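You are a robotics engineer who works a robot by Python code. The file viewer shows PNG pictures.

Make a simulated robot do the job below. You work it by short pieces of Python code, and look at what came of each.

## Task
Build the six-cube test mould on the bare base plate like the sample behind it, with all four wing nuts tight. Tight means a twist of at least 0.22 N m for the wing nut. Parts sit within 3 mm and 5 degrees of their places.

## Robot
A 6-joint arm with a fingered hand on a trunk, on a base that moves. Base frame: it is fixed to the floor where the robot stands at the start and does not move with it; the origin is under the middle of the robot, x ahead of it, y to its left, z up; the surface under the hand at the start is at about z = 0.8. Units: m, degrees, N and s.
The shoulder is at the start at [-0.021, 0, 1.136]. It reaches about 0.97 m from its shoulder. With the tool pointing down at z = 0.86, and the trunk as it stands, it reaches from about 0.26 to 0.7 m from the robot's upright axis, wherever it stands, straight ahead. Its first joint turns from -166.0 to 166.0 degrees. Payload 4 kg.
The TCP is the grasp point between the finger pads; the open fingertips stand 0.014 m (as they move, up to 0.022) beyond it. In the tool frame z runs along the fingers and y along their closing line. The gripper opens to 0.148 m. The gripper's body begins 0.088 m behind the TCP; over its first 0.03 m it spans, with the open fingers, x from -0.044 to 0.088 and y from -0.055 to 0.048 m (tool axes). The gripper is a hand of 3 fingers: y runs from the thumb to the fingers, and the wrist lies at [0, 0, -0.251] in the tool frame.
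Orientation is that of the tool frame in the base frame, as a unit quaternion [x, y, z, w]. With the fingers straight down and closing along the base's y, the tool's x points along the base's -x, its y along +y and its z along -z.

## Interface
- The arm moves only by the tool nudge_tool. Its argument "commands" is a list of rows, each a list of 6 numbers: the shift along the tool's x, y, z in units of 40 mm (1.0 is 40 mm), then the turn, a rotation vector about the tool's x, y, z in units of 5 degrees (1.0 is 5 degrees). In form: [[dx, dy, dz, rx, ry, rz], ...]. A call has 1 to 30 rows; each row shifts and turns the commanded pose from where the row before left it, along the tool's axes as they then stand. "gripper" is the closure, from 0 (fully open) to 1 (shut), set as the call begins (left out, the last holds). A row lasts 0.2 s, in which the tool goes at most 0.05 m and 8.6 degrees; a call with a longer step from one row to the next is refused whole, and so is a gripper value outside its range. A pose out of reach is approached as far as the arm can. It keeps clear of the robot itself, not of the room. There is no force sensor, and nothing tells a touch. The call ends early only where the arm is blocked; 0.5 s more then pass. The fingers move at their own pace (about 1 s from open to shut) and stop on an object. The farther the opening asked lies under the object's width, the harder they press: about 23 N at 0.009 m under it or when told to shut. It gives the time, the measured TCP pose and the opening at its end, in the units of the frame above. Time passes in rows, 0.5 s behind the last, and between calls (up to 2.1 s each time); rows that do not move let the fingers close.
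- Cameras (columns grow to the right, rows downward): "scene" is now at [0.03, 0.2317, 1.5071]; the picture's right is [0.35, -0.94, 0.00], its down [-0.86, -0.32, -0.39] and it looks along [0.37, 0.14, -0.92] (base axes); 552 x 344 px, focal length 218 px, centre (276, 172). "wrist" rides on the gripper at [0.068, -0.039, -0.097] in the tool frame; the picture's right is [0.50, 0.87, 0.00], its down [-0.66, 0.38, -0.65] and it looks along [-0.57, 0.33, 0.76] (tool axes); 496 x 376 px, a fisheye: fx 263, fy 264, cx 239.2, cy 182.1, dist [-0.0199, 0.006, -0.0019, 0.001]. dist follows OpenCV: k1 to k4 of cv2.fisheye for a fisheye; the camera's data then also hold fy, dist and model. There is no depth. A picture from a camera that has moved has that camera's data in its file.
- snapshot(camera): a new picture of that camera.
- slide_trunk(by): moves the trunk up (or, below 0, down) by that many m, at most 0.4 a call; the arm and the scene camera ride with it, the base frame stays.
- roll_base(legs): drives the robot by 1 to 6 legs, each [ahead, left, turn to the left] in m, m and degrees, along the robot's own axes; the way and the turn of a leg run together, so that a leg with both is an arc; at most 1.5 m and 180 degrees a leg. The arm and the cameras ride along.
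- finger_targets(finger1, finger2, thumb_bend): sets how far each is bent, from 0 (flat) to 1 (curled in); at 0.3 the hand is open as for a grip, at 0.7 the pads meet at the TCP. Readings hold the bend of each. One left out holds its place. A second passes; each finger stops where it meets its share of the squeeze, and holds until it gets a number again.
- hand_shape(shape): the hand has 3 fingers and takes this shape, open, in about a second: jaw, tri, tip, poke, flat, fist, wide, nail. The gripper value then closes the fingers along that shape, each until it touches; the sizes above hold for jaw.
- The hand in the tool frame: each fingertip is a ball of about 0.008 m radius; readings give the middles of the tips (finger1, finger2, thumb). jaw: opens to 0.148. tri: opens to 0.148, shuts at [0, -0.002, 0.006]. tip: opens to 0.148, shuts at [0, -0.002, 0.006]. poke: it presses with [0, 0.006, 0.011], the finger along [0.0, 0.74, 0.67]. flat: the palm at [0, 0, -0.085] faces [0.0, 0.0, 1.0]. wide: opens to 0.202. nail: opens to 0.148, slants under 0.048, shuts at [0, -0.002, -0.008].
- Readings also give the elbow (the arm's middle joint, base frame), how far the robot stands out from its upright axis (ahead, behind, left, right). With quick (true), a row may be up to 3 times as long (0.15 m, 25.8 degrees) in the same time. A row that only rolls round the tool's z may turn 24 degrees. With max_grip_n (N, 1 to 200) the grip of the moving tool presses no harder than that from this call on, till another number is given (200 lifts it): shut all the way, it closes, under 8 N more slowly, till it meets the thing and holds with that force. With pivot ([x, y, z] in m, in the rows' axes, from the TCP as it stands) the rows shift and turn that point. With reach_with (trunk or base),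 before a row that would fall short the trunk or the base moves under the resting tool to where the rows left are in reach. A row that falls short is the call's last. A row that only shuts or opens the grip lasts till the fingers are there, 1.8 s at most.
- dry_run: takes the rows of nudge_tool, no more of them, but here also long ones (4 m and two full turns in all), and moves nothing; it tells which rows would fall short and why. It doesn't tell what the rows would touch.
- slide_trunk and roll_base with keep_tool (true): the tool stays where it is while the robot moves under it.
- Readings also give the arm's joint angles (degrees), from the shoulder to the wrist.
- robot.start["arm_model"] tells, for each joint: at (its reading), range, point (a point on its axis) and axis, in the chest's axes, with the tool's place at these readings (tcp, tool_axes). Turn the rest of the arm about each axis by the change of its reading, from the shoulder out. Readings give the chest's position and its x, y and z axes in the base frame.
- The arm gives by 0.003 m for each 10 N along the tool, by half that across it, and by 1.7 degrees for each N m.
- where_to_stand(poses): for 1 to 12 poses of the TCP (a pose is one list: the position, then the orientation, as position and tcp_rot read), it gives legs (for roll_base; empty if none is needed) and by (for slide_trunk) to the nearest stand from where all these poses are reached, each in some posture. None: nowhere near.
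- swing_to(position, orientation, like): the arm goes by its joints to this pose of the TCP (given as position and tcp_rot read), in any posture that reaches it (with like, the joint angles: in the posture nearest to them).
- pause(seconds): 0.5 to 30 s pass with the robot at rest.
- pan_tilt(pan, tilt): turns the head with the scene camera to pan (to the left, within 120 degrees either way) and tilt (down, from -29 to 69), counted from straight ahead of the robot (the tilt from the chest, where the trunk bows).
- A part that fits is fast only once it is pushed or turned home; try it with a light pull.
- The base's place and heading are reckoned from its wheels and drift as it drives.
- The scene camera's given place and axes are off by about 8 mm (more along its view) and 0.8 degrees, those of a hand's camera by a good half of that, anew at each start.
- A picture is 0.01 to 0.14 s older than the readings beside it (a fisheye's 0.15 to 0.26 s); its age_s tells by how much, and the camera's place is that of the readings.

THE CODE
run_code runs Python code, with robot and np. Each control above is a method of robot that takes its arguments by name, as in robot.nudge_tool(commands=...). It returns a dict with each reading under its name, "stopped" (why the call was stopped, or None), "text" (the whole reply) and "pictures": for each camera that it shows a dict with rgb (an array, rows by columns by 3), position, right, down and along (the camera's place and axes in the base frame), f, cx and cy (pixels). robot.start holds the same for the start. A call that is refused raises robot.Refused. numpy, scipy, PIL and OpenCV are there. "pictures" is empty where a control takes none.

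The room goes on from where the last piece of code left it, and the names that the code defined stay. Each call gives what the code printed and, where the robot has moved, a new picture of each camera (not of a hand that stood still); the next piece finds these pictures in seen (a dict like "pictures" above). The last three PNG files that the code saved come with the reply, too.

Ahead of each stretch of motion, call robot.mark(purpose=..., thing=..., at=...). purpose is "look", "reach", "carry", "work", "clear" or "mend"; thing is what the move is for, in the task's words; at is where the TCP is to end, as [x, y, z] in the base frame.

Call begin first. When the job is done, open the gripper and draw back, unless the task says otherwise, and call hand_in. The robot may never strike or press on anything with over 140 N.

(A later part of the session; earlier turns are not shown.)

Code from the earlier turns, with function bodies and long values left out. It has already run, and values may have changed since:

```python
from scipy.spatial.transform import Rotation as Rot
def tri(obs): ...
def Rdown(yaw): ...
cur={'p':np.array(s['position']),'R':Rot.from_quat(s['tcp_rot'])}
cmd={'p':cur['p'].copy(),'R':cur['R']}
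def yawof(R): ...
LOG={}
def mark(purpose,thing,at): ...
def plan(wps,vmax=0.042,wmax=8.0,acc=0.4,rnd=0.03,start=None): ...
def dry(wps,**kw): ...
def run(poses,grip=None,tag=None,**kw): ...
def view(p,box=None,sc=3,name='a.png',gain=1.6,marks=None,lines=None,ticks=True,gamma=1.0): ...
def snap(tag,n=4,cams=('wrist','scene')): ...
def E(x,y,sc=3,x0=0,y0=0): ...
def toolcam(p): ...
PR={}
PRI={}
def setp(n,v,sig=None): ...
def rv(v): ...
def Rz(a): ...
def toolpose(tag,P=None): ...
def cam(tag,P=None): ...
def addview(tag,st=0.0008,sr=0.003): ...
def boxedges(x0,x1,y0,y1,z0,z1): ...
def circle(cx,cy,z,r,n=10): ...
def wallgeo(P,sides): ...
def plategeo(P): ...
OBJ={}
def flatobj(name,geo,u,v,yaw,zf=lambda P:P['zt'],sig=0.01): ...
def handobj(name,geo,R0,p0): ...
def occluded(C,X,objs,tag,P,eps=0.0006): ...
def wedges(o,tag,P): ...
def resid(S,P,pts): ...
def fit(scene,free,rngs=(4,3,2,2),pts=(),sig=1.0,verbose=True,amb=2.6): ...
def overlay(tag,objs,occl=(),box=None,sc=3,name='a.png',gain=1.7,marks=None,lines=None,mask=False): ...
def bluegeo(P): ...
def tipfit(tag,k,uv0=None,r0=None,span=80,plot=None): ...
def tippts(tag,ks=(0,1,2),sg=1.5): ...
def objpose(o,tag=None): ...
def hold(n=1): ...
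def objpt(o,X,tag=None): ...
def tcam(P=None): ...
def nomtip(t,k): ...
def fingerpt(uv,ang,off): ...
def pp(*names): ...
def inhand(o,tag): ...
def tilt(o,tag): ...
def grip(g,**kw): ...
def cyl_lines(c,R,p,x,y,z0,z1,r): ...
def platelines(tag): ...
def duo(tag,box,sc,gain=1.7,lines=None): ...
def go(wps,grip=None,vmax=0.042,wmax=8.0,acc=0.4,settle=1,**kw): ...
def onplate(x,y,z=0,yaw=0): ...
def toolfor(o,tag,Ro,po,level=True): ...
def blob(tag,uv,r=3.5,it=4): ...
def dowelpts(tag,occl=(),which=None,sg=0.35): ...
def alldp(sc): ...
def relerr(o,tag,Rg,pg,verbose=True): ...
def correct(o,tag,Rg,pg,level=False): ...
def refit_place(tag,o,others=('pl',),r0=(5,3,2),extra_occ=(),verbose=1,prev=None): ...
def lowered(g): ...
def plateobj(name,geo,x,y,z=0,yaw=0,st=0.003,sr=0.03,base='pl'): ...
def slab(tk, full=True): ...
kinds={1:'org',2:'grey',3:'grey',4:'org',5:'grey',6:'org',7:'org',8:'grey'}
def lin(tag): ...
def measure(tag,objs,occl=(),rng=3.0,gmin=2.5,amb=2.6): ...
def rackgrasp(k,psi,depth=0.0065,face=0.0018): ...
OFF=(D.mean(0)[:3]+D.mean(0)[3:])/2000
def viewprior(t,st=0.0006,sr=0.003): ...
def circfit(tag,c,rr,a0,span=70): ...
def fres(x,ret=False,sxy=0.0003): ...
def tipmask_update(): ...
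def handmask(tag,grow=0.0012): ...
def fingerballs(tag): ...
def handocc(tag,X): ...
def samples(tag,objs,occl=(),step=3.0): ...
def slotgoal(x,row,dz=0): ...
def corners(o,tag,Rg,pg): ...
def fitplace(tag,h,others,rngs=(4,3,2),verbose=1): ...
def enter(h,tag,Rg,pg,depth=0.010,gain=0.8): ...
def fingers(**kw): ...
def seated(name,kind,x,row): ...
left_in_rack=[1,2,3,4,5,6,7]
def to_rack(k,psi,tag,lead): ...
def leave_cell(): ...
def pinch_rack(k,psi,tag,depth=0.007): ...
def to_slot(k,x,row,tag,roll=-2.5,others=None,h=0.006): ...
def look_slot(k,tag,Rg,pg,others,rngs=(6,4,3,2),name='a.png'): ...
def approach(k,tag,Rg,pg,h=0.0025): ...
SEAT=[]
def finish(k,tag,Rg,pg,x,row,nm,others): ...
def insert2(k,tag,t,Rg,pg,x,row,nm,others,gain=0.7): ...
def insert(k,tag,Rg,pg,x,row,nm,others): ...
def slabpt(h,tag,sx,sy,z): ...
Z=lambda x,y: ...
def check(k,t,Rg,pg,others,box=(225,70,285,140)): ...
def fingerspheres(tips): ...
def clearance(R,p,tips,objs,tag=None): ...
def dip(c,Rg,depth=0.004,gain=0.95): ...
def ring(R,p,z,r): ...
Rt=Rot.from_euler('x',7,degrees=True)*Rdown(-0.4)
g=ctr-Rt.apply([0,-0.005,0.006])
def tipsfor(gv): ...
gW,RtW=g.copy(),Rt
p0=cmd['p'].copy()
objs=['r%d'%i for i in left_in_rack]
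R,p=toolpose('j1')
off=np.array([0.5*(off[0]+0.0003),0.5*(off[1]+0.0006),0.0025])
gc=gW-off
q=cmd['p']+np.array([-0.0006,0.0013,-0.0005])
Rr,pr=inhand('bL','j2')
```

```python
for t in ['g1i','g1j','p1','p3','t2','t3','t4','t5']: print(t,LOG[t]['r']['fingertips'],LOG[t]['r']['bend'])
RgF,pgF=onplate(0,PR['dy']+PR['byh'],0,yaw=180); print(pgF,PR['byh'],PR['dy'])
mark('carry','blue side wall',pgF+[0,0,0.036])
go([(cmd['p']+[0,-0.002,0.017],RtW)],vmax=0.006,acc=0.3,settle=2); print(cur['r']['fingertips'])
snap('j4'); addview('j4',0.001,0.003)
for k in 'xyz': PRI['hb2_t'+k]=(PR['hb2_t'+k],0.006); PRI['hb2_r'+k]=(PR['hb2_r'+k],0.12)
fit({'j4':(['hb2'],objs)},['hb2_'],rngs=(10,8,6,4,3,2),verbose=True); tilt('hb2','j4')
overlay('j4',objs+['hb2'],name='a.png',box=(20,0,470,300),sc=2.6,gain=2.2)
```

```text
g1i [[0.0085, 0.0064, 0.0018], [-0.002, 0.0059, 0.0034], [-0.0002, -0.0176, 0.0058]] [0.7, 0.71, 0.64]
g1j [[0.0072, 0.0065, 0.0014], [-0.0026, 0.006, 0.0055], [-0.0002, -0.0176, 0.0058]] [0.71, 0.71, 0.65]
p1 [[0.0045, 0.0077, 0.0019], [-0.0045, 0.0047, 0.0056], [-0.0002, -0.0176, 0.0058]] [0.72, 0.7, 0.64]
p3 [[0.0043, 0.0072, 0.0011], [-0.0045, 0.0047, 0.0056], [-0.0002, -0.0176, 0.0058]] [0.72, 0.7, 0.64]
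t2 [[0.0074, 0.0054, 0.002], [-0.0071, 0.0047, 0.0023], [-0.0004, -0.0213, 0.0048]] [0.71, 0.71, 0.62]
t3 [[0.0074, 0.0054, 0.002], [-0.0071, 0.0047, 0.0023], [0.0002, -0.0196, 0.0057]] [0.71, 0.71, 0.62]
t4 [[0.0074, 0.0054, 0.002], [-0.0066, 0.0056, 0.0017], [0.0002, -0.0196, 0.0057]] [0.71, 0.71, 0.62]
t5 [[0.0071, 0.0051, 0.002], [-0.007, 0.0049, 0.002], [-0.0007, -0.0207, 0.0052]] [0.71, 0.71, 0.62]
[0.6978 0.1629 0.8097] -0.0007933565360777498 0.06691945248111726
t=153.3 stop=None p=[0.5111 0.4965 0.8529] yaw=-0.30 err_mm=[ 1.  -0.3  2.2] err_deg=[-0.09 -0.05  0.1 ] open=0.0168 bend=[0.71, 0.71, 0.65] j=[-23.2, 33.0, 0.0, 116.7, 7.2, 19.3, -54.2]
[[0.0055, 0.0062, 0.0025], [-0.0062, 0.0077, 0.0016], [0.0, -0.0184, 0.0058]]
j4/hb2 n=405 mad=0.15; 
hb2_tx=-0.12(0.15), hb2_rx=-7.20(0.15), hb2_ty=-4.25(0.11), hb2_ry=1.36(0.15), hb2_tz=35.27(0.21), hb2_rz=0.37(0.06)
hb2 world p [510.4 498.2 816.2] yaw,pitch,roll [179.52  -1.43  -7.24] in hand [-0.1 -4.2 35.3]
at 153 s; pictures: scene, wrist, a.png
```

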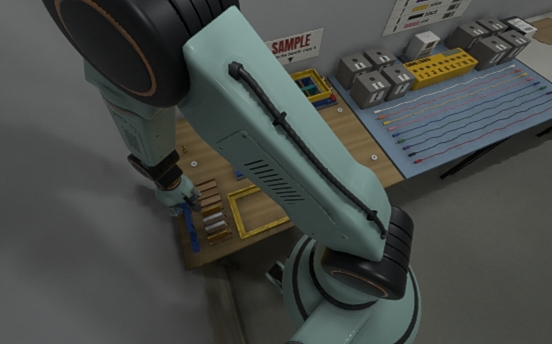

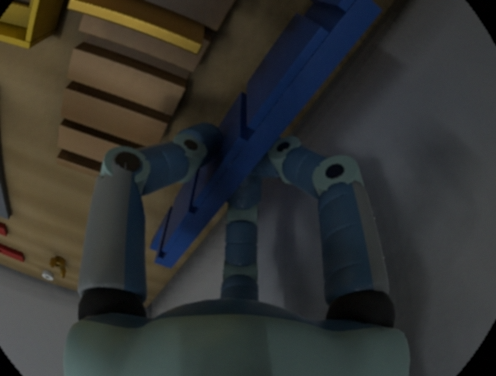

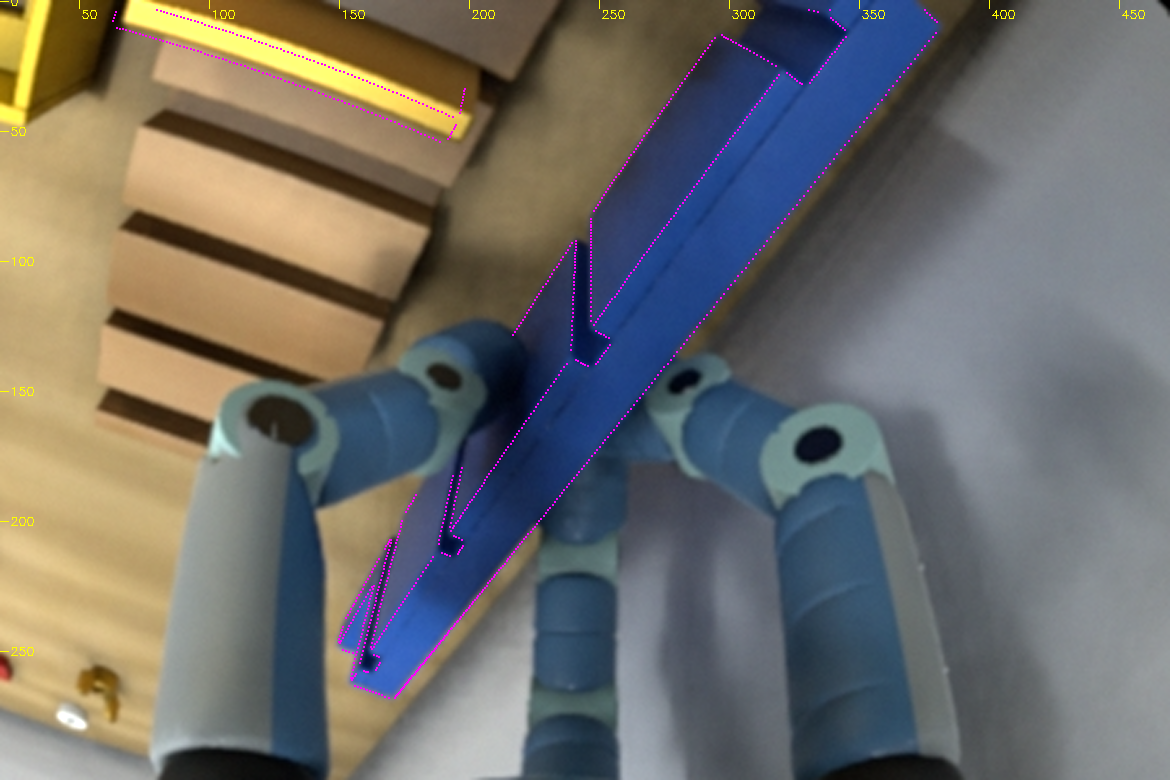

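```python
del OBJ['bL']
Rr,pr=inhand('hb2','j4')
pt,Rt=toolfor('hb2','j4',RgF,pgF+[0,0,0.060],level=False); pt=pt-OFF; print(pt,yawof(Rt))
p0=cmd['p'].copy(); tl=lambda a,y:Rot.from_euler('x',a,degrees=True)*Rdown(y)
wps=[(p0+[0,-0.002,0.04],tl(6,-0.4)),(p0+[0.004,-0.02,0.066],tl(5,-0.4)),(np.array([0.55,0.42,0.925]),tl(2,-10)),(np.array([0.63,0.29,0.925]),Rdown(-48)),(pt+[-0.004,0.01,0.016],Rdown(yawof(Rt)+4)),(pt,Rt)]
# swept ends
for p_,R_ in plan(wps,vmax=0.03,wmax=6,acc=0.25)[::2]:
    e=[p_+R_.apply(pr+Rr@np.array([s*0.148,0,0])) for s in(-1,1)]; print(np.round(e[0],3),np.round(e[1],3))
print(dry(wps))
```

```text
[0.7011 0.1631 0.9047] -90.66311275113001
[0.658 0.495 0.819] [0.362 0.498 0.826]
[0.659 0.491 0.854] [0.363 0.494 0.861]
[0.676 0.439 0.881] [0.381 0.463 0.889]
[0.7   0.369 0.885] [0.413 0.44  0.894]
[0.714 0.302 0.885] [0.446 0.429 0.894]
[0.722 0.238 0.886] [0.485 0.415 0.894]
[0.725 0.177 0.886] [0.528 0.398 0.893]
[0.721 0.126 0.885] [0.571 0.381 0.892]
[0.713 0.08  0.884] [0.617 0.36  0.891]
[0.704 0.04  0.882] [0.666 0.333 0.889]
[0.696 0.019 0.872] [0.695 0.314 0.879]
every row is in reach
fingertips at the last pose, as now bent (base frame): [[0.659, 0.31, 0.905], [0.662, 0.298, 0.905], [0.636, 0.299, 0.901]]
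at 153 s; pictures: scene, wrist
```

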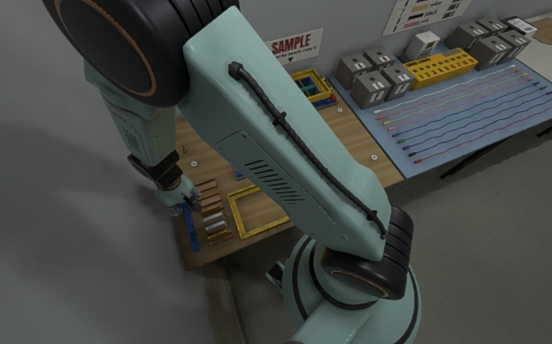

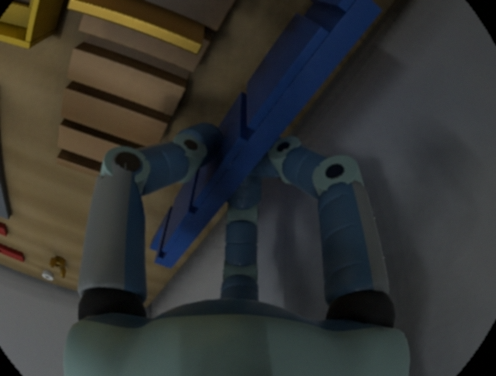

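```python
pt,Rt=toolfor('hb2','j4',RgF,pgF+[0,0,0.060],level=True); pt=pt-OFF
dl=Rt*Rdown(yawof(Rt)).inv(); print(np.degrees(dl.as_rotvec()))
wps[-1]=(pt,Rt); wps[-2]=(pt+[-0.004,0.01,0.016],Rot.from_euler('z',4,degrees=True)*Rt)
go(wps,vmax=0.028,wmax=5.5,acc=0.22,settle=3); print(cur['r']['fingertips'])
snap('j5'); addview('j5',0.002,0.004)
others=['pl','wN','wM']+SEAT
fit({'j5':(['hb2'],[])},['hb2_'],rngs=(8,6,4,3,2),verbose=True)
fit({'j5':(others,['hb2'])},['j5_'],rngs=(6,4,3,2),verbose=1)
relerr('hb2','j5',RgF,pgF)
overlay('j5',others+['hb2'],name='a.png',box=(20,0,470,300),sc=2.6,gain=2.2,lines=platelines('j5'))
```

```text
[-1.3432  0.3313  0.0037]
t=158.8 stop=None p=[0.7025 0.1639 0.9072] yaw=-90.77 err_mm=[ 1.2 -0.1  2.6] err_deg=[-0.23  0.17 -0.11] open=0.0166 bend=[0.71, 0.71, 0.65] j=[19.3, 33.2, 0.0, 100.5, 1.3, 40.2, -0.1]
[[0.0057, 0.0063, 0.0025], [-0.0062, 0.0077, 0.0016], [0.0002, -0.0166, 0.0061]]
j5/hb2 n=391 mad=0.16; 
hb2_tx=0.58(0.16), hb2_rx=-9.32(0.13), hb2_ty=-2.83(0.10), hb2_ry=2.87(0.15), hb2_tz=36.79(0.21), hb2_rz=0.33(0.06)
j5/pl n=11 mad=0.32; j5/wN n=139 mad=0.12; j5/wM n=197 mad=0.39; j5/sN1 n=115 mad=0.39; j5/sN2 n=112 mad=0.35; j5/sN3 n=95 mad=1.43; 
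off goal (mm) [ 1.3  -1.77 61.93] yaw,pitch,roll [ 0.19 -1.38 -2.08] | in hand [ 0.6 -2.8 36.8]
at 159 s; pictures: scene, wrist, a.png
```

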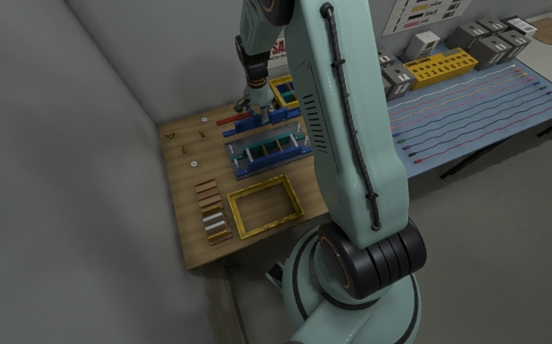

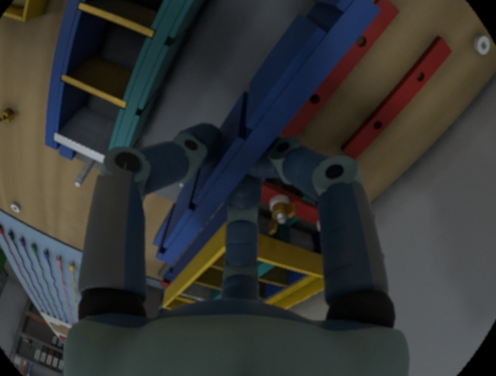

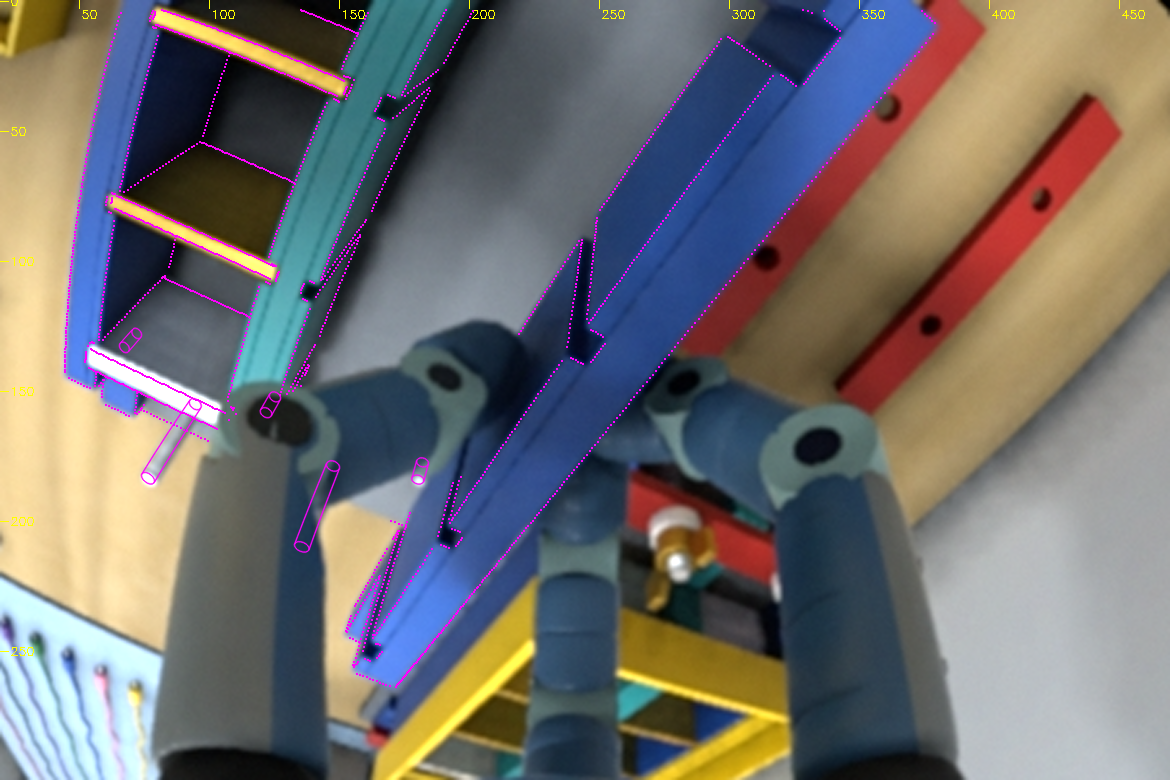

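```python
for n in ('sN2','sN3'):
    for k in 'xyz': PR[n+'_t'+k]*=0 if k=='z' else 1; PRI[n+'_t'+k]=(0,0.0008)
fit({'j5':(others,['hb2'])},['j5_','sN2_','sN3_'],rngs=(4,3,2),verbose=True)
relerr('hb2','j5',RgF,pgF)
pt,Rt=correct('hb2','j5',RgF,pgF+[0,0,0.016],level=True)
Rp,pq=toolpose('j5'); print('final clearance',clearance((Rt*cmd['R'].inv()).as_matrix()@Rp,pq+pt-cmd['p']-[0,0,0.018],tipsfor(0.72),['wM']))
go([(pt+[0,0,0.028],Rt),(pt,Rt)],vmax=0.009,wmax=1.2,acc=0.3,settle=3)
snap('j6'); addview('j6',0.002,0.004)
fit({'j6':(['hb2'],[])},['hb2_'],rngs=(6,4,3,2),verbose=True)
fit({'j6':(others,['hb2'])},['j6_'],rngs=(5,4,3,2),verbose=1)
relerr('hb2','j6',RgF,pgF)
overlay('j6',others+['hb2'],name='a.png',box=(20,0,470,300),sc=2.6,gain=2.2,lines=platelines('j6'))
```

```text
j5/pl n=12 mad=0.09; j5/wN n=145 mad=0.12; j5/wM n=196 mad=0.38; j5/sN1 n=116 mad=0.39; j5/sN2 n=112 mad=0.14; j5/sN3 n=90 mad=0.08; 
sN2_tx=-0.01(0.76), sN2_rx=0.64(0.57), sN2_ty=0.22(0.45), sN2_ry=0.04(0.73), sN2_tz=-0.13(0.66), sN2_rz=0.04(0.54), sN3_tx=0.01(0.78), sN3_rx=-0.22(0.76), sN3_ty=-0.24(0.58), sN3_ry=0.10(0.66), sN3_tz=0.28(0.56), sN3_rz=0.11(0.67), j5_tx=0.66(0.16), j5_ty=-1.66(0.22), j5_tz=2.32(0.50), j5_rx=0.08(0.12), j5_ry=-0.15(0.16), j5_rz=-0.07(0.08)
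off goal (mm) [ 1.15 -1.79 62.02] yaw,pitch,roll [ 0.17 -1.53 -2.07] | in hand [ 0.6 -2.8 36.8]
final clearance {('wM', 0): np.float64(67.2), ('wM', 1): np.float64(67.4), ('wM', 2): np.float64(12.0)}
t=161.1 stop=None p=[0.7013 0.1629 0.8588] yaw=-90.74 err_mm=[ 0.5 -0.9  0.3] err_deg=[-0.17 -0.15  0.11] open=0.0166 bend=[0.71, 0.71, 0.65] j=[18.4, 39.2, 0.0, 98.8, -1.0, 37.8, 2.5]
j6/hb2 n=398 mad=0.16; 
hb2_tx=0.96(0.16), hb2_rx=-9.50(0.17), hb2_ty=-2.70(0.14), hb2_ry=3.38(0.15), hb2_tz=36.78(0.21), hb2_rz=0.30(0.06)
j6/pl n=3 mad=0.26; j6/wN n=155 mad=0.17; j6/wM n=235 mad=0.33; j6/sN1 n=136 mad=0.37; j6/sN2 n=116 mad=0.15; j6/sN3 n=112 mad=0.21; 
off goal (mm) [ 0.63 -0.25 15.14] yaw,pitch,roll [ 0.22 -0.54 -0.58] | in hand [ 1.  -2.7 36.8]
at 161 s; pictures: scene, wrist, a.png
```

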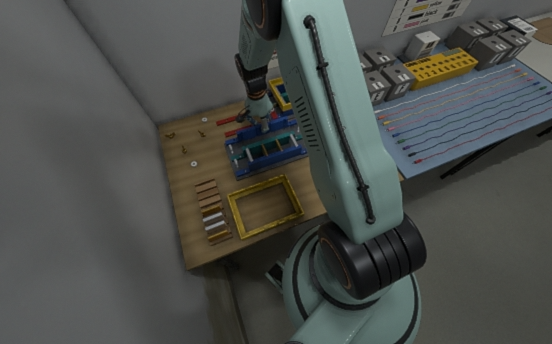

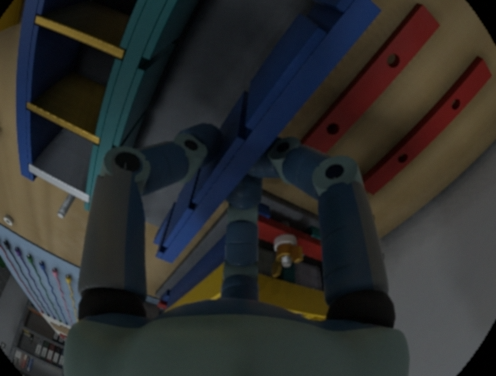

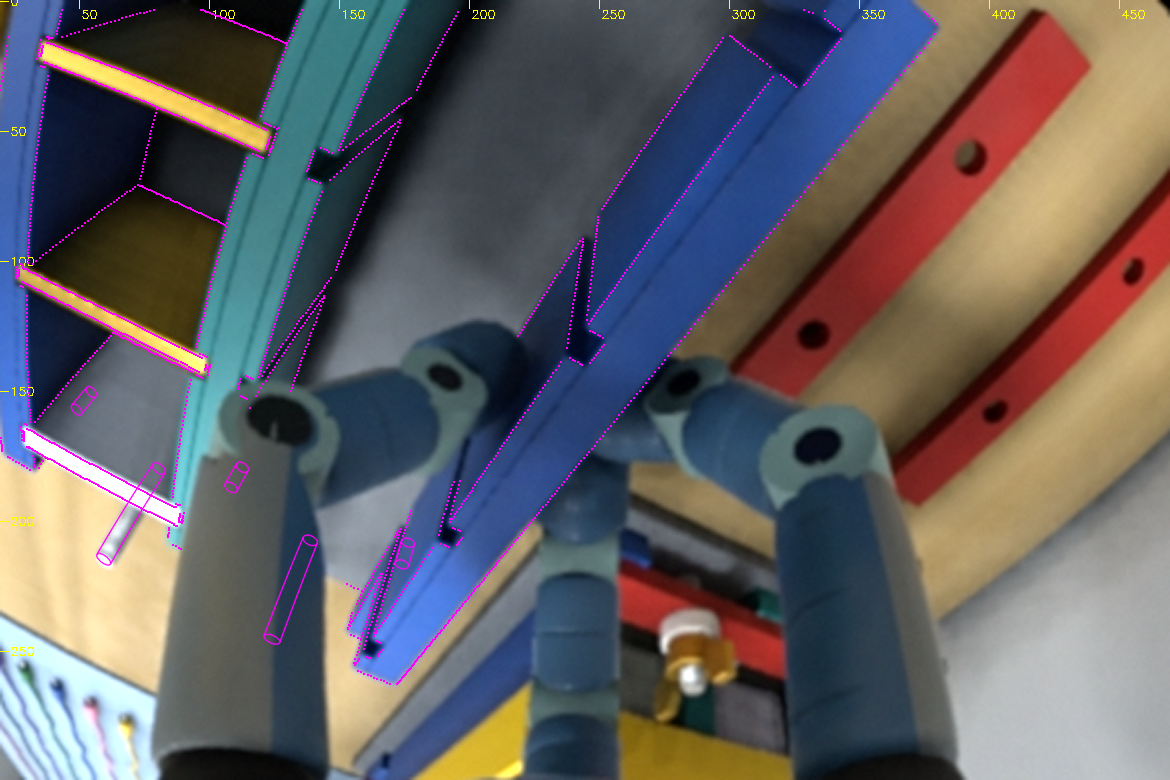

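```python
pp('rh','dr','dy','dx','xh')
pt,Rt=correct('hb2','j6',RgF,pgF+[0,0,0.0145],level=True)
end=pt-[0,0,0.0145+0.002]
run([(pt,Rt)]*2+plan([(end,Rt)],vmax=0.003,acc=0.5,start=(pt,Rt))+[(end,Rt)]*2)
snap('j7'); addview('j7',0.002,0.004)
fit({'j7':(['hb2'],[])},['hb2_'],rngs=(6,4,3,2),verbose=True)
fit({'j7':(others,['hb2'])},['j7_'],rngs=(5,4,3,2),verbose=1)
relerr('hb2','j7',RgF,pgF)
overlay('j7',others+['hb2'],name='a.png',box=(20,0,470,300),sc=2.6,gain=2.2,lines=platelines('j7'))
```

```text
xh=113.97, rh=3.57, dy=66.92, dx=114.06, dr=2.50
t=163.4 stop=None p=[0.7016 0.1641 0.8465] yaw=-91.25 err_mm=[0.6 0.6 5.2] err_deg=[-0.23 -0.03 -0.16] open=0.0165 bend=[0.71, 0.71, 0.65] j=[18.0, 41.2, 0.0, 97.7, -2.2, 37.7, 4.3]
j7/hb2 n=381 mad=0.17; 
hb2_tx=1.09(0.16), hb2_rx=-9.68(0.21), hb2_ty=-2.38(0.17), hb2_ry=3.64(0.15), hb2_tz=36.53(0.21), hb2_rz=0.03(0.06)
j7/pl n=2 mad=0.20; j7/wN n=129 mad=0.14; j7/wM n=230 mad=0.41; j7/sN1 n=136 mad=0.34; j7/sN2 n=118 mad=0.23; j7/sN3 n=91 mad=0.26; 
off goal (mm) [ 0.4  -0.01  1.4 ] yaw,pitch,roll [ 0.   -0.05  0.09] | in hand [ 1.1 -2.4 36.5]
at 163 s; pictures: scene, wrist, a.png
```

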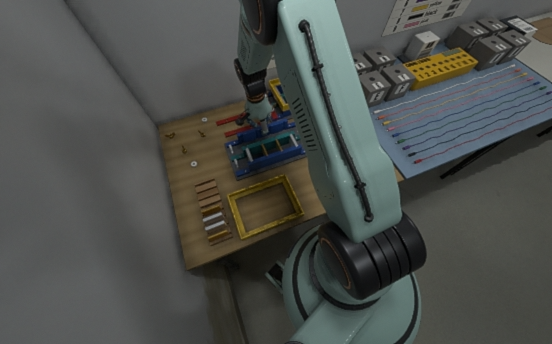

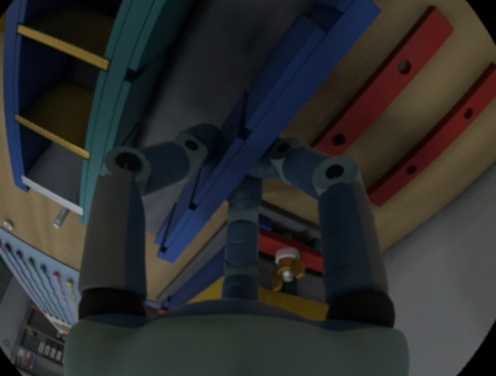

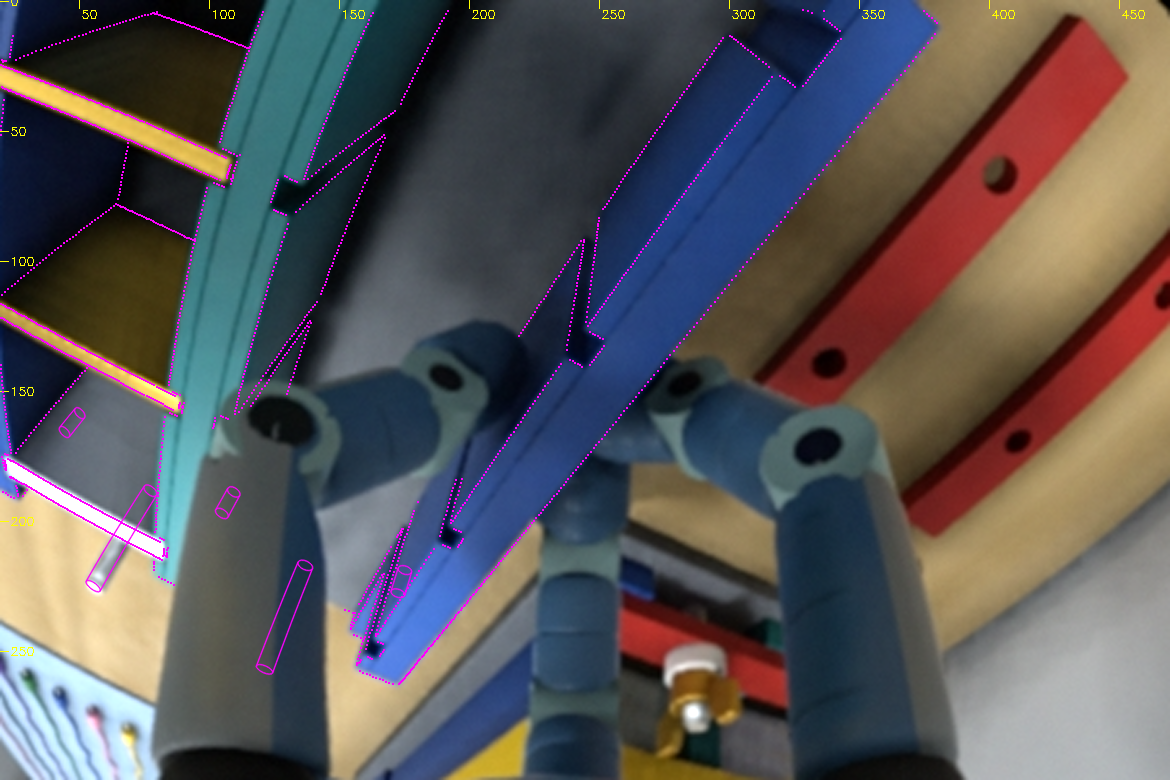

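```python
plateobj('wF','blue',0,PR['dy']+PR['byh'],yaw=180,st=0.0015,sr=0.01)
mark('clear','blue side wall',cmd['p']+[0,0,0.05])
q=cmd['p']+[0,0,0.002]
run([(q,cmd['R'])]*3,grip=0.72)
go([(q+[0,0,0.05],cmd['R'])],vmax=0.018,acc=0.4,settle=2)
snap('j8'); addview('j8',0.002,0.004)
fit({'j8':(others,['wF'])},['j8_'],rngs=(5,4,3,2),verbose=1)
fit({'j8':(['wF'],others)},['wF_'],rngs=(4,3,2),verbose=True)
overlay('j8',others+['wF'],name='a.png',box=(20,0,470,300),sc=2.6,gain=2.2,lines=platelines('j8'))
for x in(-PR['xs2'],-PR['xs1'],PR['xs1'],PR['xs2']): print(slotgoal(x,1)[1:])
```

```text
t=164.5 stop=None p=[0.701  0.1624 0.8463] yaw=-91.10 err_mm=[ 0.1 -1.1  3. ] err_deg=[-0.2   0.13 -0.  ] open=0.0407 bend=[0.59, 0.6, 0.59] j=[18.1, 41.2, 0.0, 97.7, -2.2, 37.8, 4.2]
t=166.0 stop=None p=[0.7026 0.1642 0.8963] yaw=-91.10 err_mm=[1.7 0.7 3. ] err_deg=[-0.2   0.13 -0.  ] open=0.0407 bend=[0.59, 0.59, 0.59] j=[18.2, 35.7, 0.0, 97.9, -1.9, 43.0, 3.8]
j8/pl n=8 mad=0.19; j8/wN n=149 mad=0.16; j8/wM n=171 mad=0.35; j8/sN1 n=119 mad=0.34; j8/sN2 n=112 mad=0.14; j8/sN3 n=67 mad=0.17; 
j8/wF n=319 mad=0.19; 
wF_tx=-0.23(0.40), wF_rx=-0.18(0.21), wF_ty=0.07(0.18), wF_ry=0.02(0.25), wF_tz=1.48(0.56), wF_rz=-0.01(0.08)
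(array([0.6666, 0.2481, 0.8605]), np.float64(0.05834903516923491))
(array([0.6656, 0.1912, 0.8605]), np.float64(0.05819629393188699))
(array([0.6646, 0.1362, 0.8605]), np.float64(0.05804883973160606))
(array([0.6636, 0.0793, 0.8605]), np.float64(0.05789612953336784))
at 166 s; pictures: scene, wrist, a.png
```

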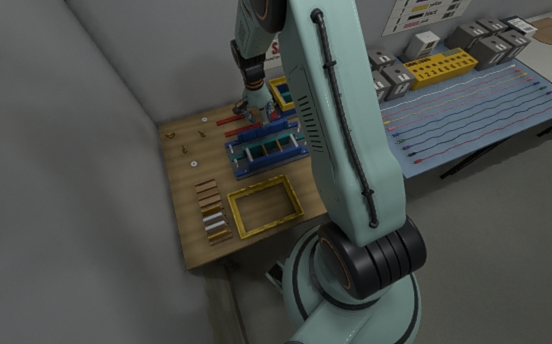

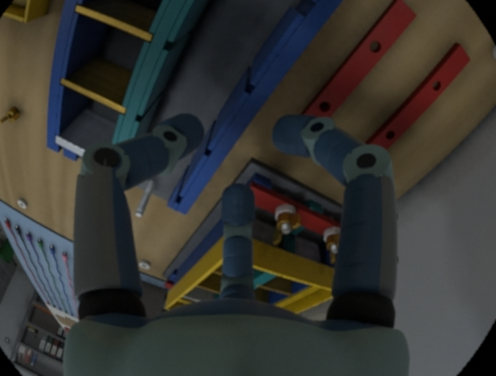

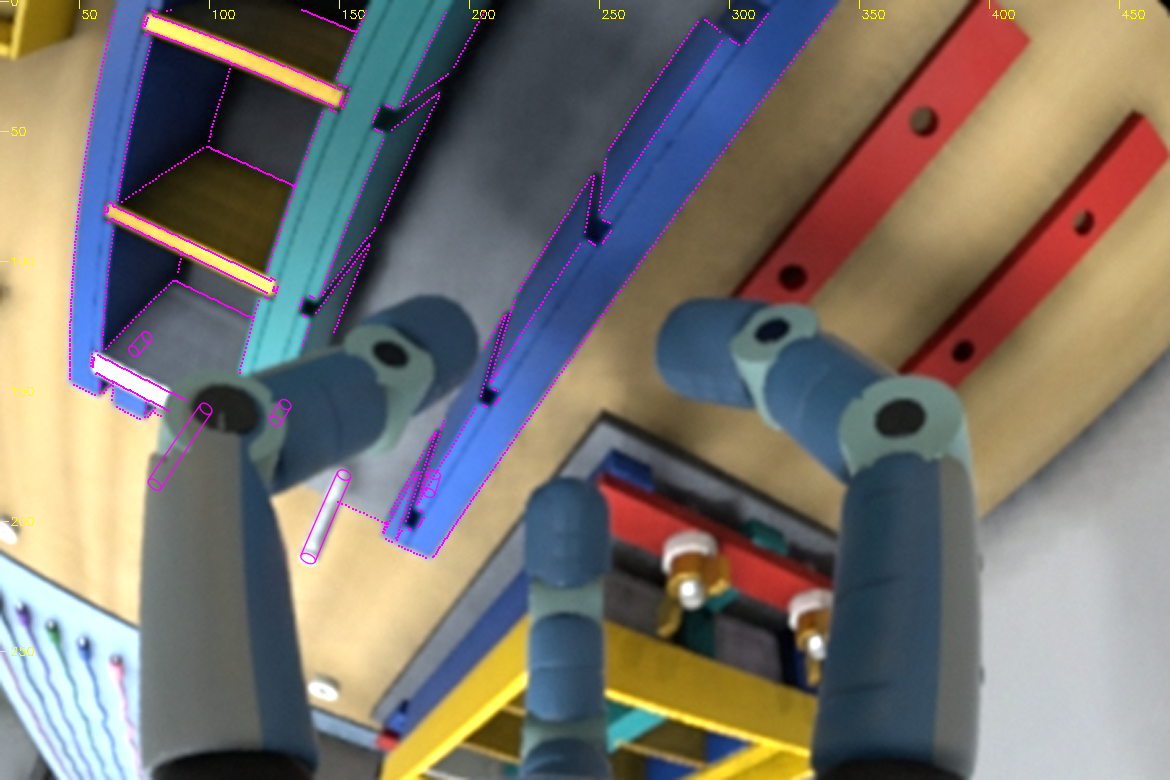

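```python
PR['wF_tz']=0.0007
def to_rack(k,psi,tag,lead,gr=0.81):
    g,Rt=rackgrasp(k,psi); name='grey end plate' if kinds[k]=='grey' else 'orange divider'
    mark('reach',name,g); p0=lead[-1][0] if lead else cmd['p']; R0_=lead[-1][1] if lead else cmd['R']
    pre=g-OFF+[0,0,0.047]; pre=pre+0.05*(p0-pre)*[1,1,0]
    Rp=Rot.from_rotvec((R0_*Rt.inv()).as_rotvec()*0.06)*Rt
    go(lead+[(pre,Rp),(g-OFF+[0,0,0.027],Rt)],grip=gr,settle=2,acc=0.35)
    snap(tag); addview(tag,0.002,0.004)
    objs=['r%d'%i for i in left_in_rack if i!=k]
    fit({tag:(objs+['r%d'%k],[])},[tag+'_'],rngs=(5,4,3,2),verbose=1)
    fit({tag:(['r%d'%k],objs)},['r%d_u'%k,'r%d_v'%k],rngs=(3,2),verbose=True)
    print('tool-cmd',((toolpose(tag)[1]-cmd['p'])*1000).round(1))
    overlay(tag,objs+['r%d'%k],name='a.png',box=(100,30,440,280),sc=3.5,gain=2.2)
g,Rt=rackgrasp(1,-90); print(g, dry([(g+[0,0,0.04],Rt),(g,Rt)]))
to_rack(1,-90,'k1',[(cmd['p']+[-0.03,0.025,0.012],cmd['R'])])
```

```text
[0.3822 0.4238 0.8554] every row is in reach
fingertips at the last pose, as now bent (base frame): [[0.298, 0.52, 0.852], [0.306, 0.472, 0.852], [0.26, 0.487, 0.852]]
t=169.5 stop=None p=[0.3827 0.4232 0.8854] yaw=-90.77 err_mm=[ 1.5 -0.8  3.3] err_deg=[-0.3   0.2  -0.17] open=0.0264 bend=[0.63, 0.63, 0.63] j=[-33.2, 19.6, 0.0, 139.0, -13.7, 16.4, 66.2]
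k1/r2 n=41 mad=0.59; k1/r3 n=32 mad=0.17; k1/r4 n=24 mad=0.68; k1/r1 n=67 mad=0.35; 
k1/r1 n=68 mad=0.29; 
r1_u=381.75(0.11), r1_v=425.19(0.56)
tool-cmd [ 3.1 -2.   0.8]
at 170 s; pictures: scene, wrist, a.png
```

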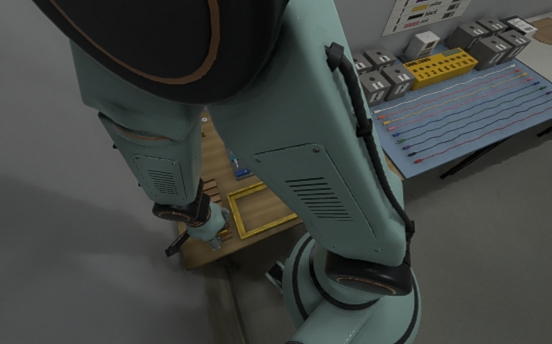

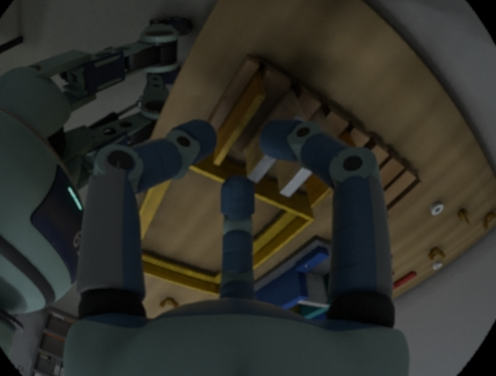

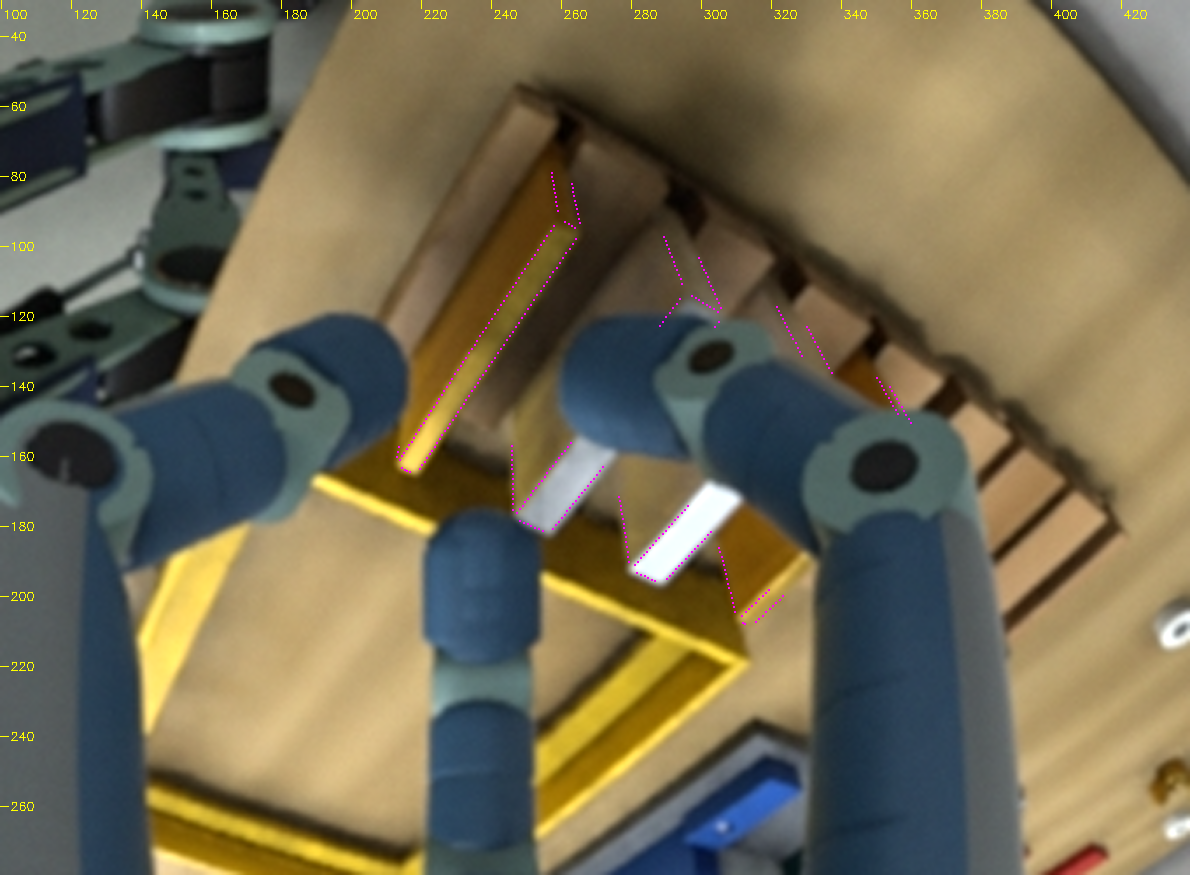

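```python
pinch_rack(1,-90,'k1',depth=0.0078)
snap('k2'); view(LOG['k2']['wrist'],box=(140,40,400,260),sc=4,gain=2.4,name='c.png')
tp=np.array(cur['r']['fingertips']); gap=tp[:2,1].mean()-tp[2,1]-0.016; print('gap',gap)
if 0.0<gap<0.007:
    Rg,pg=to_slot(1,-PR['xs1'],1,'k3',roll=-3.5,h=0.007)
    others=['wN','wM','wF']+SEAT
    fit({'k3':(others,['h1'])},['k3_'],rngs=(6,4,3,2),verbose=1)
    overlay('k3',['h1']+others,name='b.png',box=(60,0,440,280),sc=3,gain=2.5)
    look_slot(1,'k3',Rg,pg,others)
```

```text
t=171.3 stop=None p=[0.3795 0.4265 0.8547] yaw=-90.35 err_mm=[ 0.6 -0.6  1.4] err_deg=[0.09 0.07 0.07] open=0.0264 bend=[0.63, 0.63, 0.63] j=[-33.4, 24.9, 0.0, 138.8, -19.7, 11.3, 72.3]
[[0.0186, 0.0116, 0.0055], [-0.0197, 0.0109, 0.0055], [0.0002, -0.0214, 0.006]]
t=173.4 stop=None p=[0.3798 0.4267 0.8545] yaw=-90.35 err_mm=[ 0.8 -0.5  1.2] err_deg=[ 0.07 -0.09  0.07] open=0.0045 bend=[0.7, 0.71, 0.68] j=[-33.4, 24.9, 0.0, 138.8, -19.9, 11.2, 72.5]
[[0.0079, 0.0054, 0.0048], [-0.0053, 0.0043, 0.0053], [0.0001, -0.011, 0.0059]]
gap -0.00015000000000000083
at 173 s; pictures: scene, wrist, c.png
```

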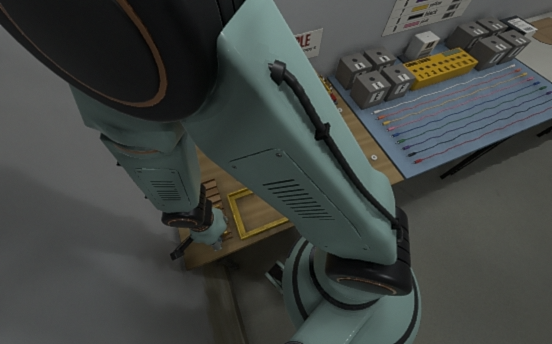

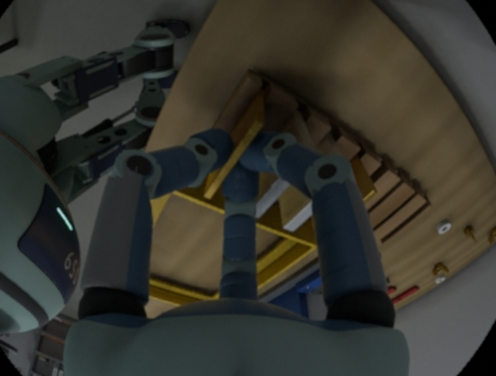

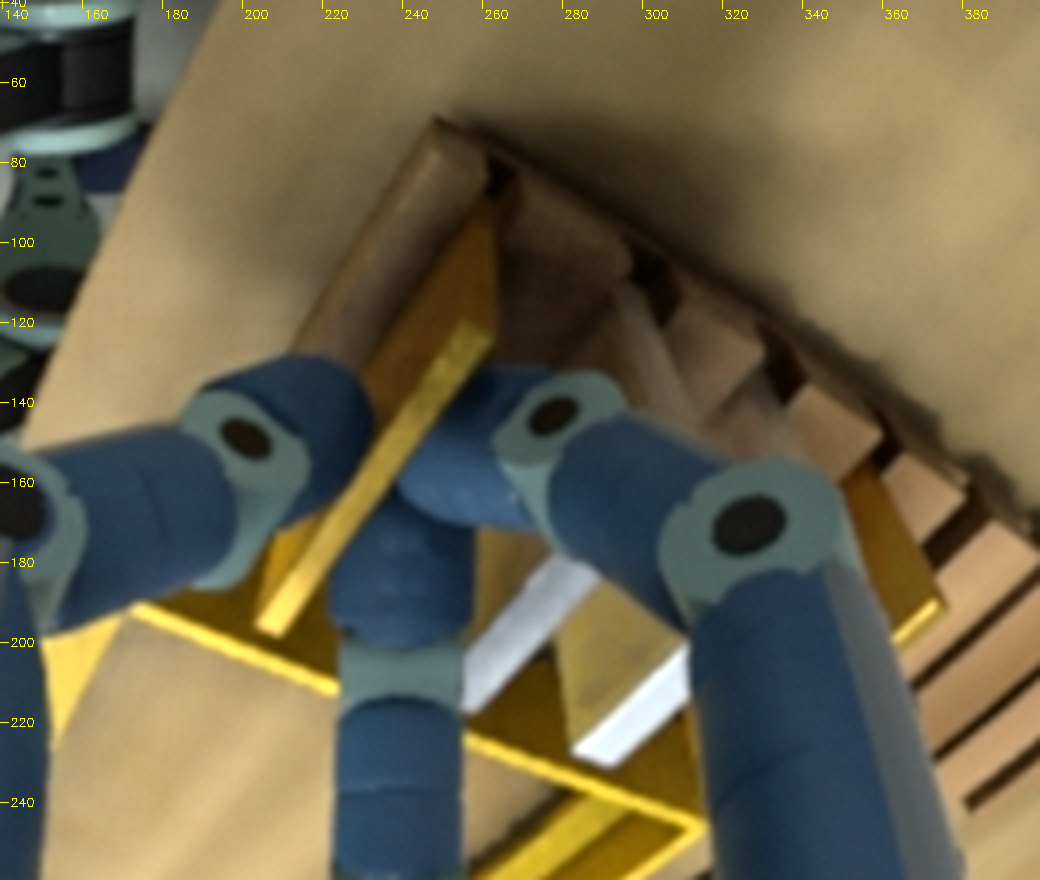

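```python
Rg,pg=to_slot(1,-PR['xs1'],1,'k3',roll=-3.5,h=0.007)
others=['wN','wM','wF']+SEAT
fit({'k3':(others,['h1'])},['k3_'],rngs=(6,4,3,2),verbose=1)
overlay('k3',['h1']+others,name='b.png',box=(60,0,440,280),sc=3,gain=2.5)
look_slot(1,'k3',Rg,pg,others)
```

```text
t=177.1 stop=None p=[0.6652 0.1965 0.9182] yaw=-0.90 err_mm=[0.6 0.6 2.6] err_deg=[-0.1  -0.23  0.16] open=0.0047 bend=[0.7, 0.71, 0.68] j=[14.3, 28.1, 0.0, 108.3, -2.9, 37.1, -81.5]
[[0.0079, 0.0054, 0.0048], [-0.0053, 0.0043, 0.0053], [0.0001, -0.011, 0.0059]]
k3/wN n=121 mad=0.33; k3/wM n=276 mad=0.31; k3/wF n=260 mad=0.38; k3/sN0 n=138 mad=0.22; k3/sN1 n=137 mad=0.39; k3/sN2 n=47 mad=0.10; 
k3/h1 n=163 mad=0.18; 
h1_tx=-0.17(0.59), h1_ty=-3.88(0.45), h1_tz=-1.56(1.26), h1_rx=-3.87(0.32), h1_ry=0.51(0.73), h1_rz=-0.85(0.43)
off goal (mm) [ 1.06  1.85 59.84] yaw,pitch,roll [0.98 0.25 0.36] | in hand [-0.2 -3.9 -1.6]
bottom ends off (mm) [[0.84, 1.68, 10.27], [0.83, 2.64, 10.02]]
at 177 s; pictures: scene, wrist, b.png, a.png
```

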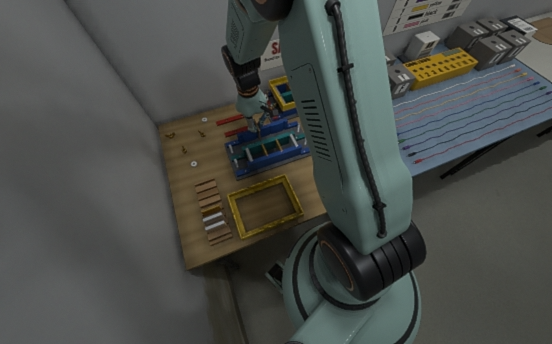

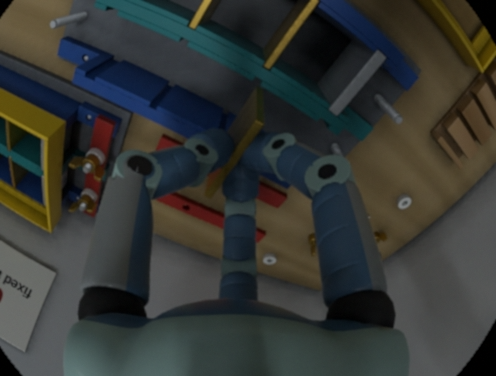

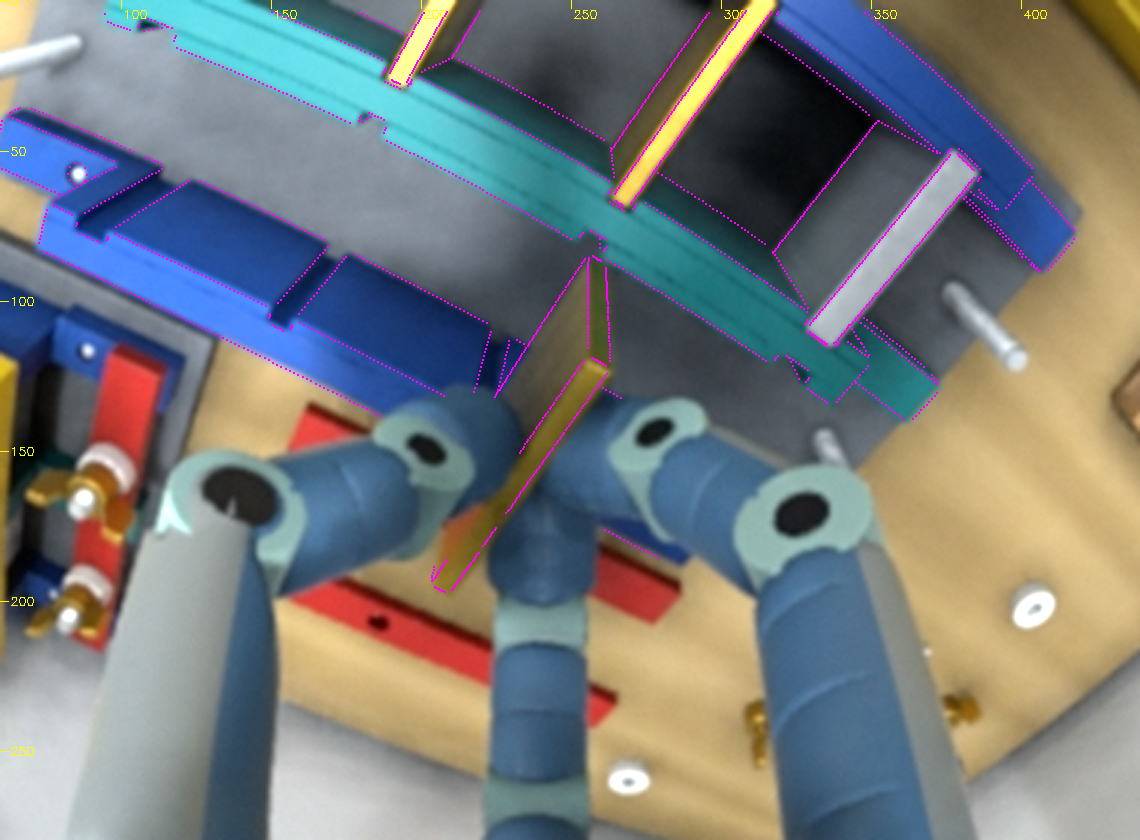

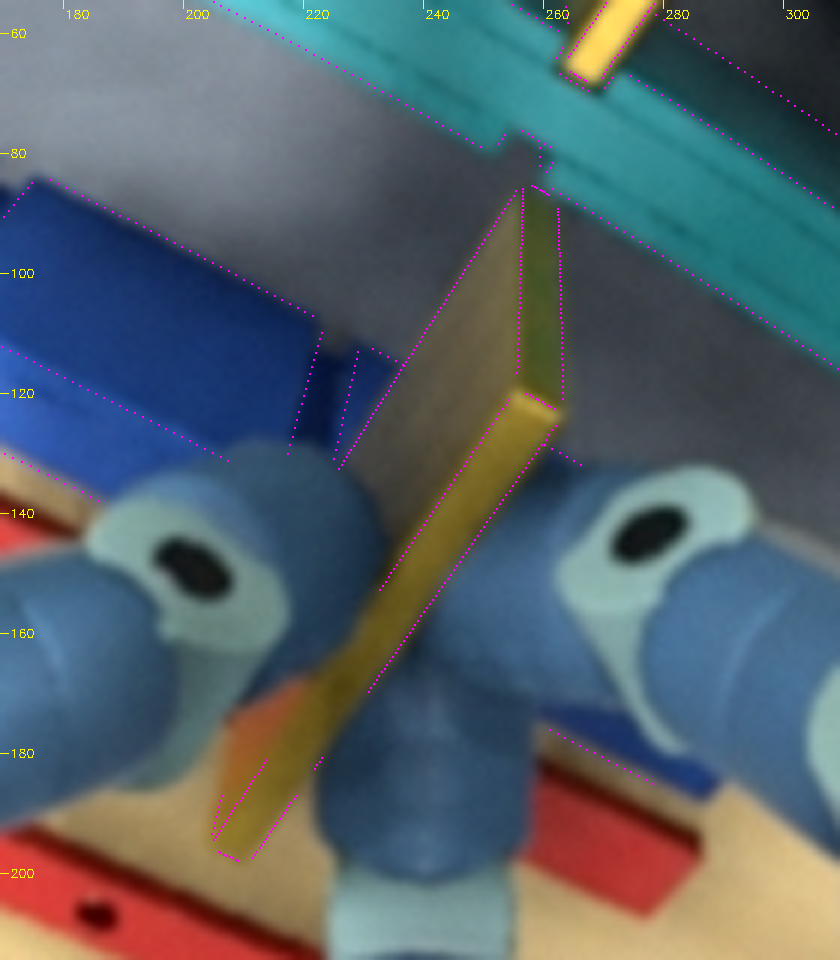

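```python
for k in 'xyz': PRI['wM_t'+k]=(PR['wM_t'+k],0.0004); PRI['wM_r'+k]=(PR['wM_r'+k],0.002)
PRI['wF_tz']=(0.0003,0.0008); PRI['wF_rx']=(0,0.003); PRI['wF_ry']=(0,0.003)
oo=['pl']+others
fit({'k3':(oo,['h1']),'j8':(oo,[])},['k3_','j8_','wF_','wM_tx','wM_ty','wM_rz'],rngs=(3,2,2),verbose=True)
fit({'k3':(others,['h1'])},['k3_'],rngs=(2,),verbose=1)
Rg,pg,span=slotgoal(-PR['xs1'],1); print(span,pg); c=corners('h1','k3',Rg,pg)
approach(1,'k3',Rg,pg,h=0.0025)
c,res=check(1,'k4',Rg,pg,others)
```

```text
k3/pl n=62 mad=0.29; k3/wN n=121 mad=0.32; k3/wM n=276 mad=0.28; k3/wF n=259 mad=0.16; k3/sN0 n=138 mad=0.19; k3/sN1 n=137 mad=0.40; k3/sN2 n=47 mad=0.16; j8/pl n=10 mad=0.19; j8/wN n=152 mad=0.12; j8/wM n=177 mad=0.41; j8/wF n=318 mad=0.28; j8/sN1 n=120 mad=0.32; j8/sN2 n=112 mad=0.13; j8/sN3 n=68 mad=0.21; 
wM_tx=-0.05(0.19), wM_ty=0.24(0.12), wM_rz=0.08(0.08), wF_tx=0.58(0.23), wF_rx=-0.03(0.13), wF_ty=0.11(0.22), wF_ry=-0.11(0.12), wF_tz=0.31(0.33), wF_rz=-0.02(0.09), j8_tx=0.42(0.19), j8_ty=0.40(0.17), j8_tz=0.11(0.31), j8_rx=-0.01(0.10), j8_ry=-0.09(0.12), j8_rz=-0.04(0.07), k3_tx=0.30(0.19), k3_ty=-0.92(0.14), k3_tz=0.60(0.20), k3_rx=-0.04(0.08), k3_ry=0.01(0.13), k3_rz=-0.02(0.07)
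k3/wN n=121 mad=0.30; k3/wM n=276 mad=0.28; k3/wF n=259 mad=0.16; k3/sN0 n=138 mad=0.18; k3/sN1 n=137 mad=0.41; k3/sN2 n=47 mad=0.18; 
0.05802982068947636 [0.6655 0.1908 0.8599]
bottom ends off (mm) [[0.83, 1.7, 10.55], [0.81, 3.14, 10.25]]
t=178.4 stop=None p=[0.6646 0.1944 0.9103] yaw=-2.29 err_mm=[1.  0.6 2.3] err_deg=[-0.15 -0.05  0.24] open=0.0051 bend=[0.7, 0.71, 0.68] j=[14.3, 28.8, 0.0, 108.9, -3.8, 35.8, -79.4]
in-hand residual 0.44
bottom ends off (mm) [[-0.75, -0.88, 2.16], [-0.75, -0.76, 2.08]]
at 178 s; pictures: scene, wrist, a.png, b.png
```

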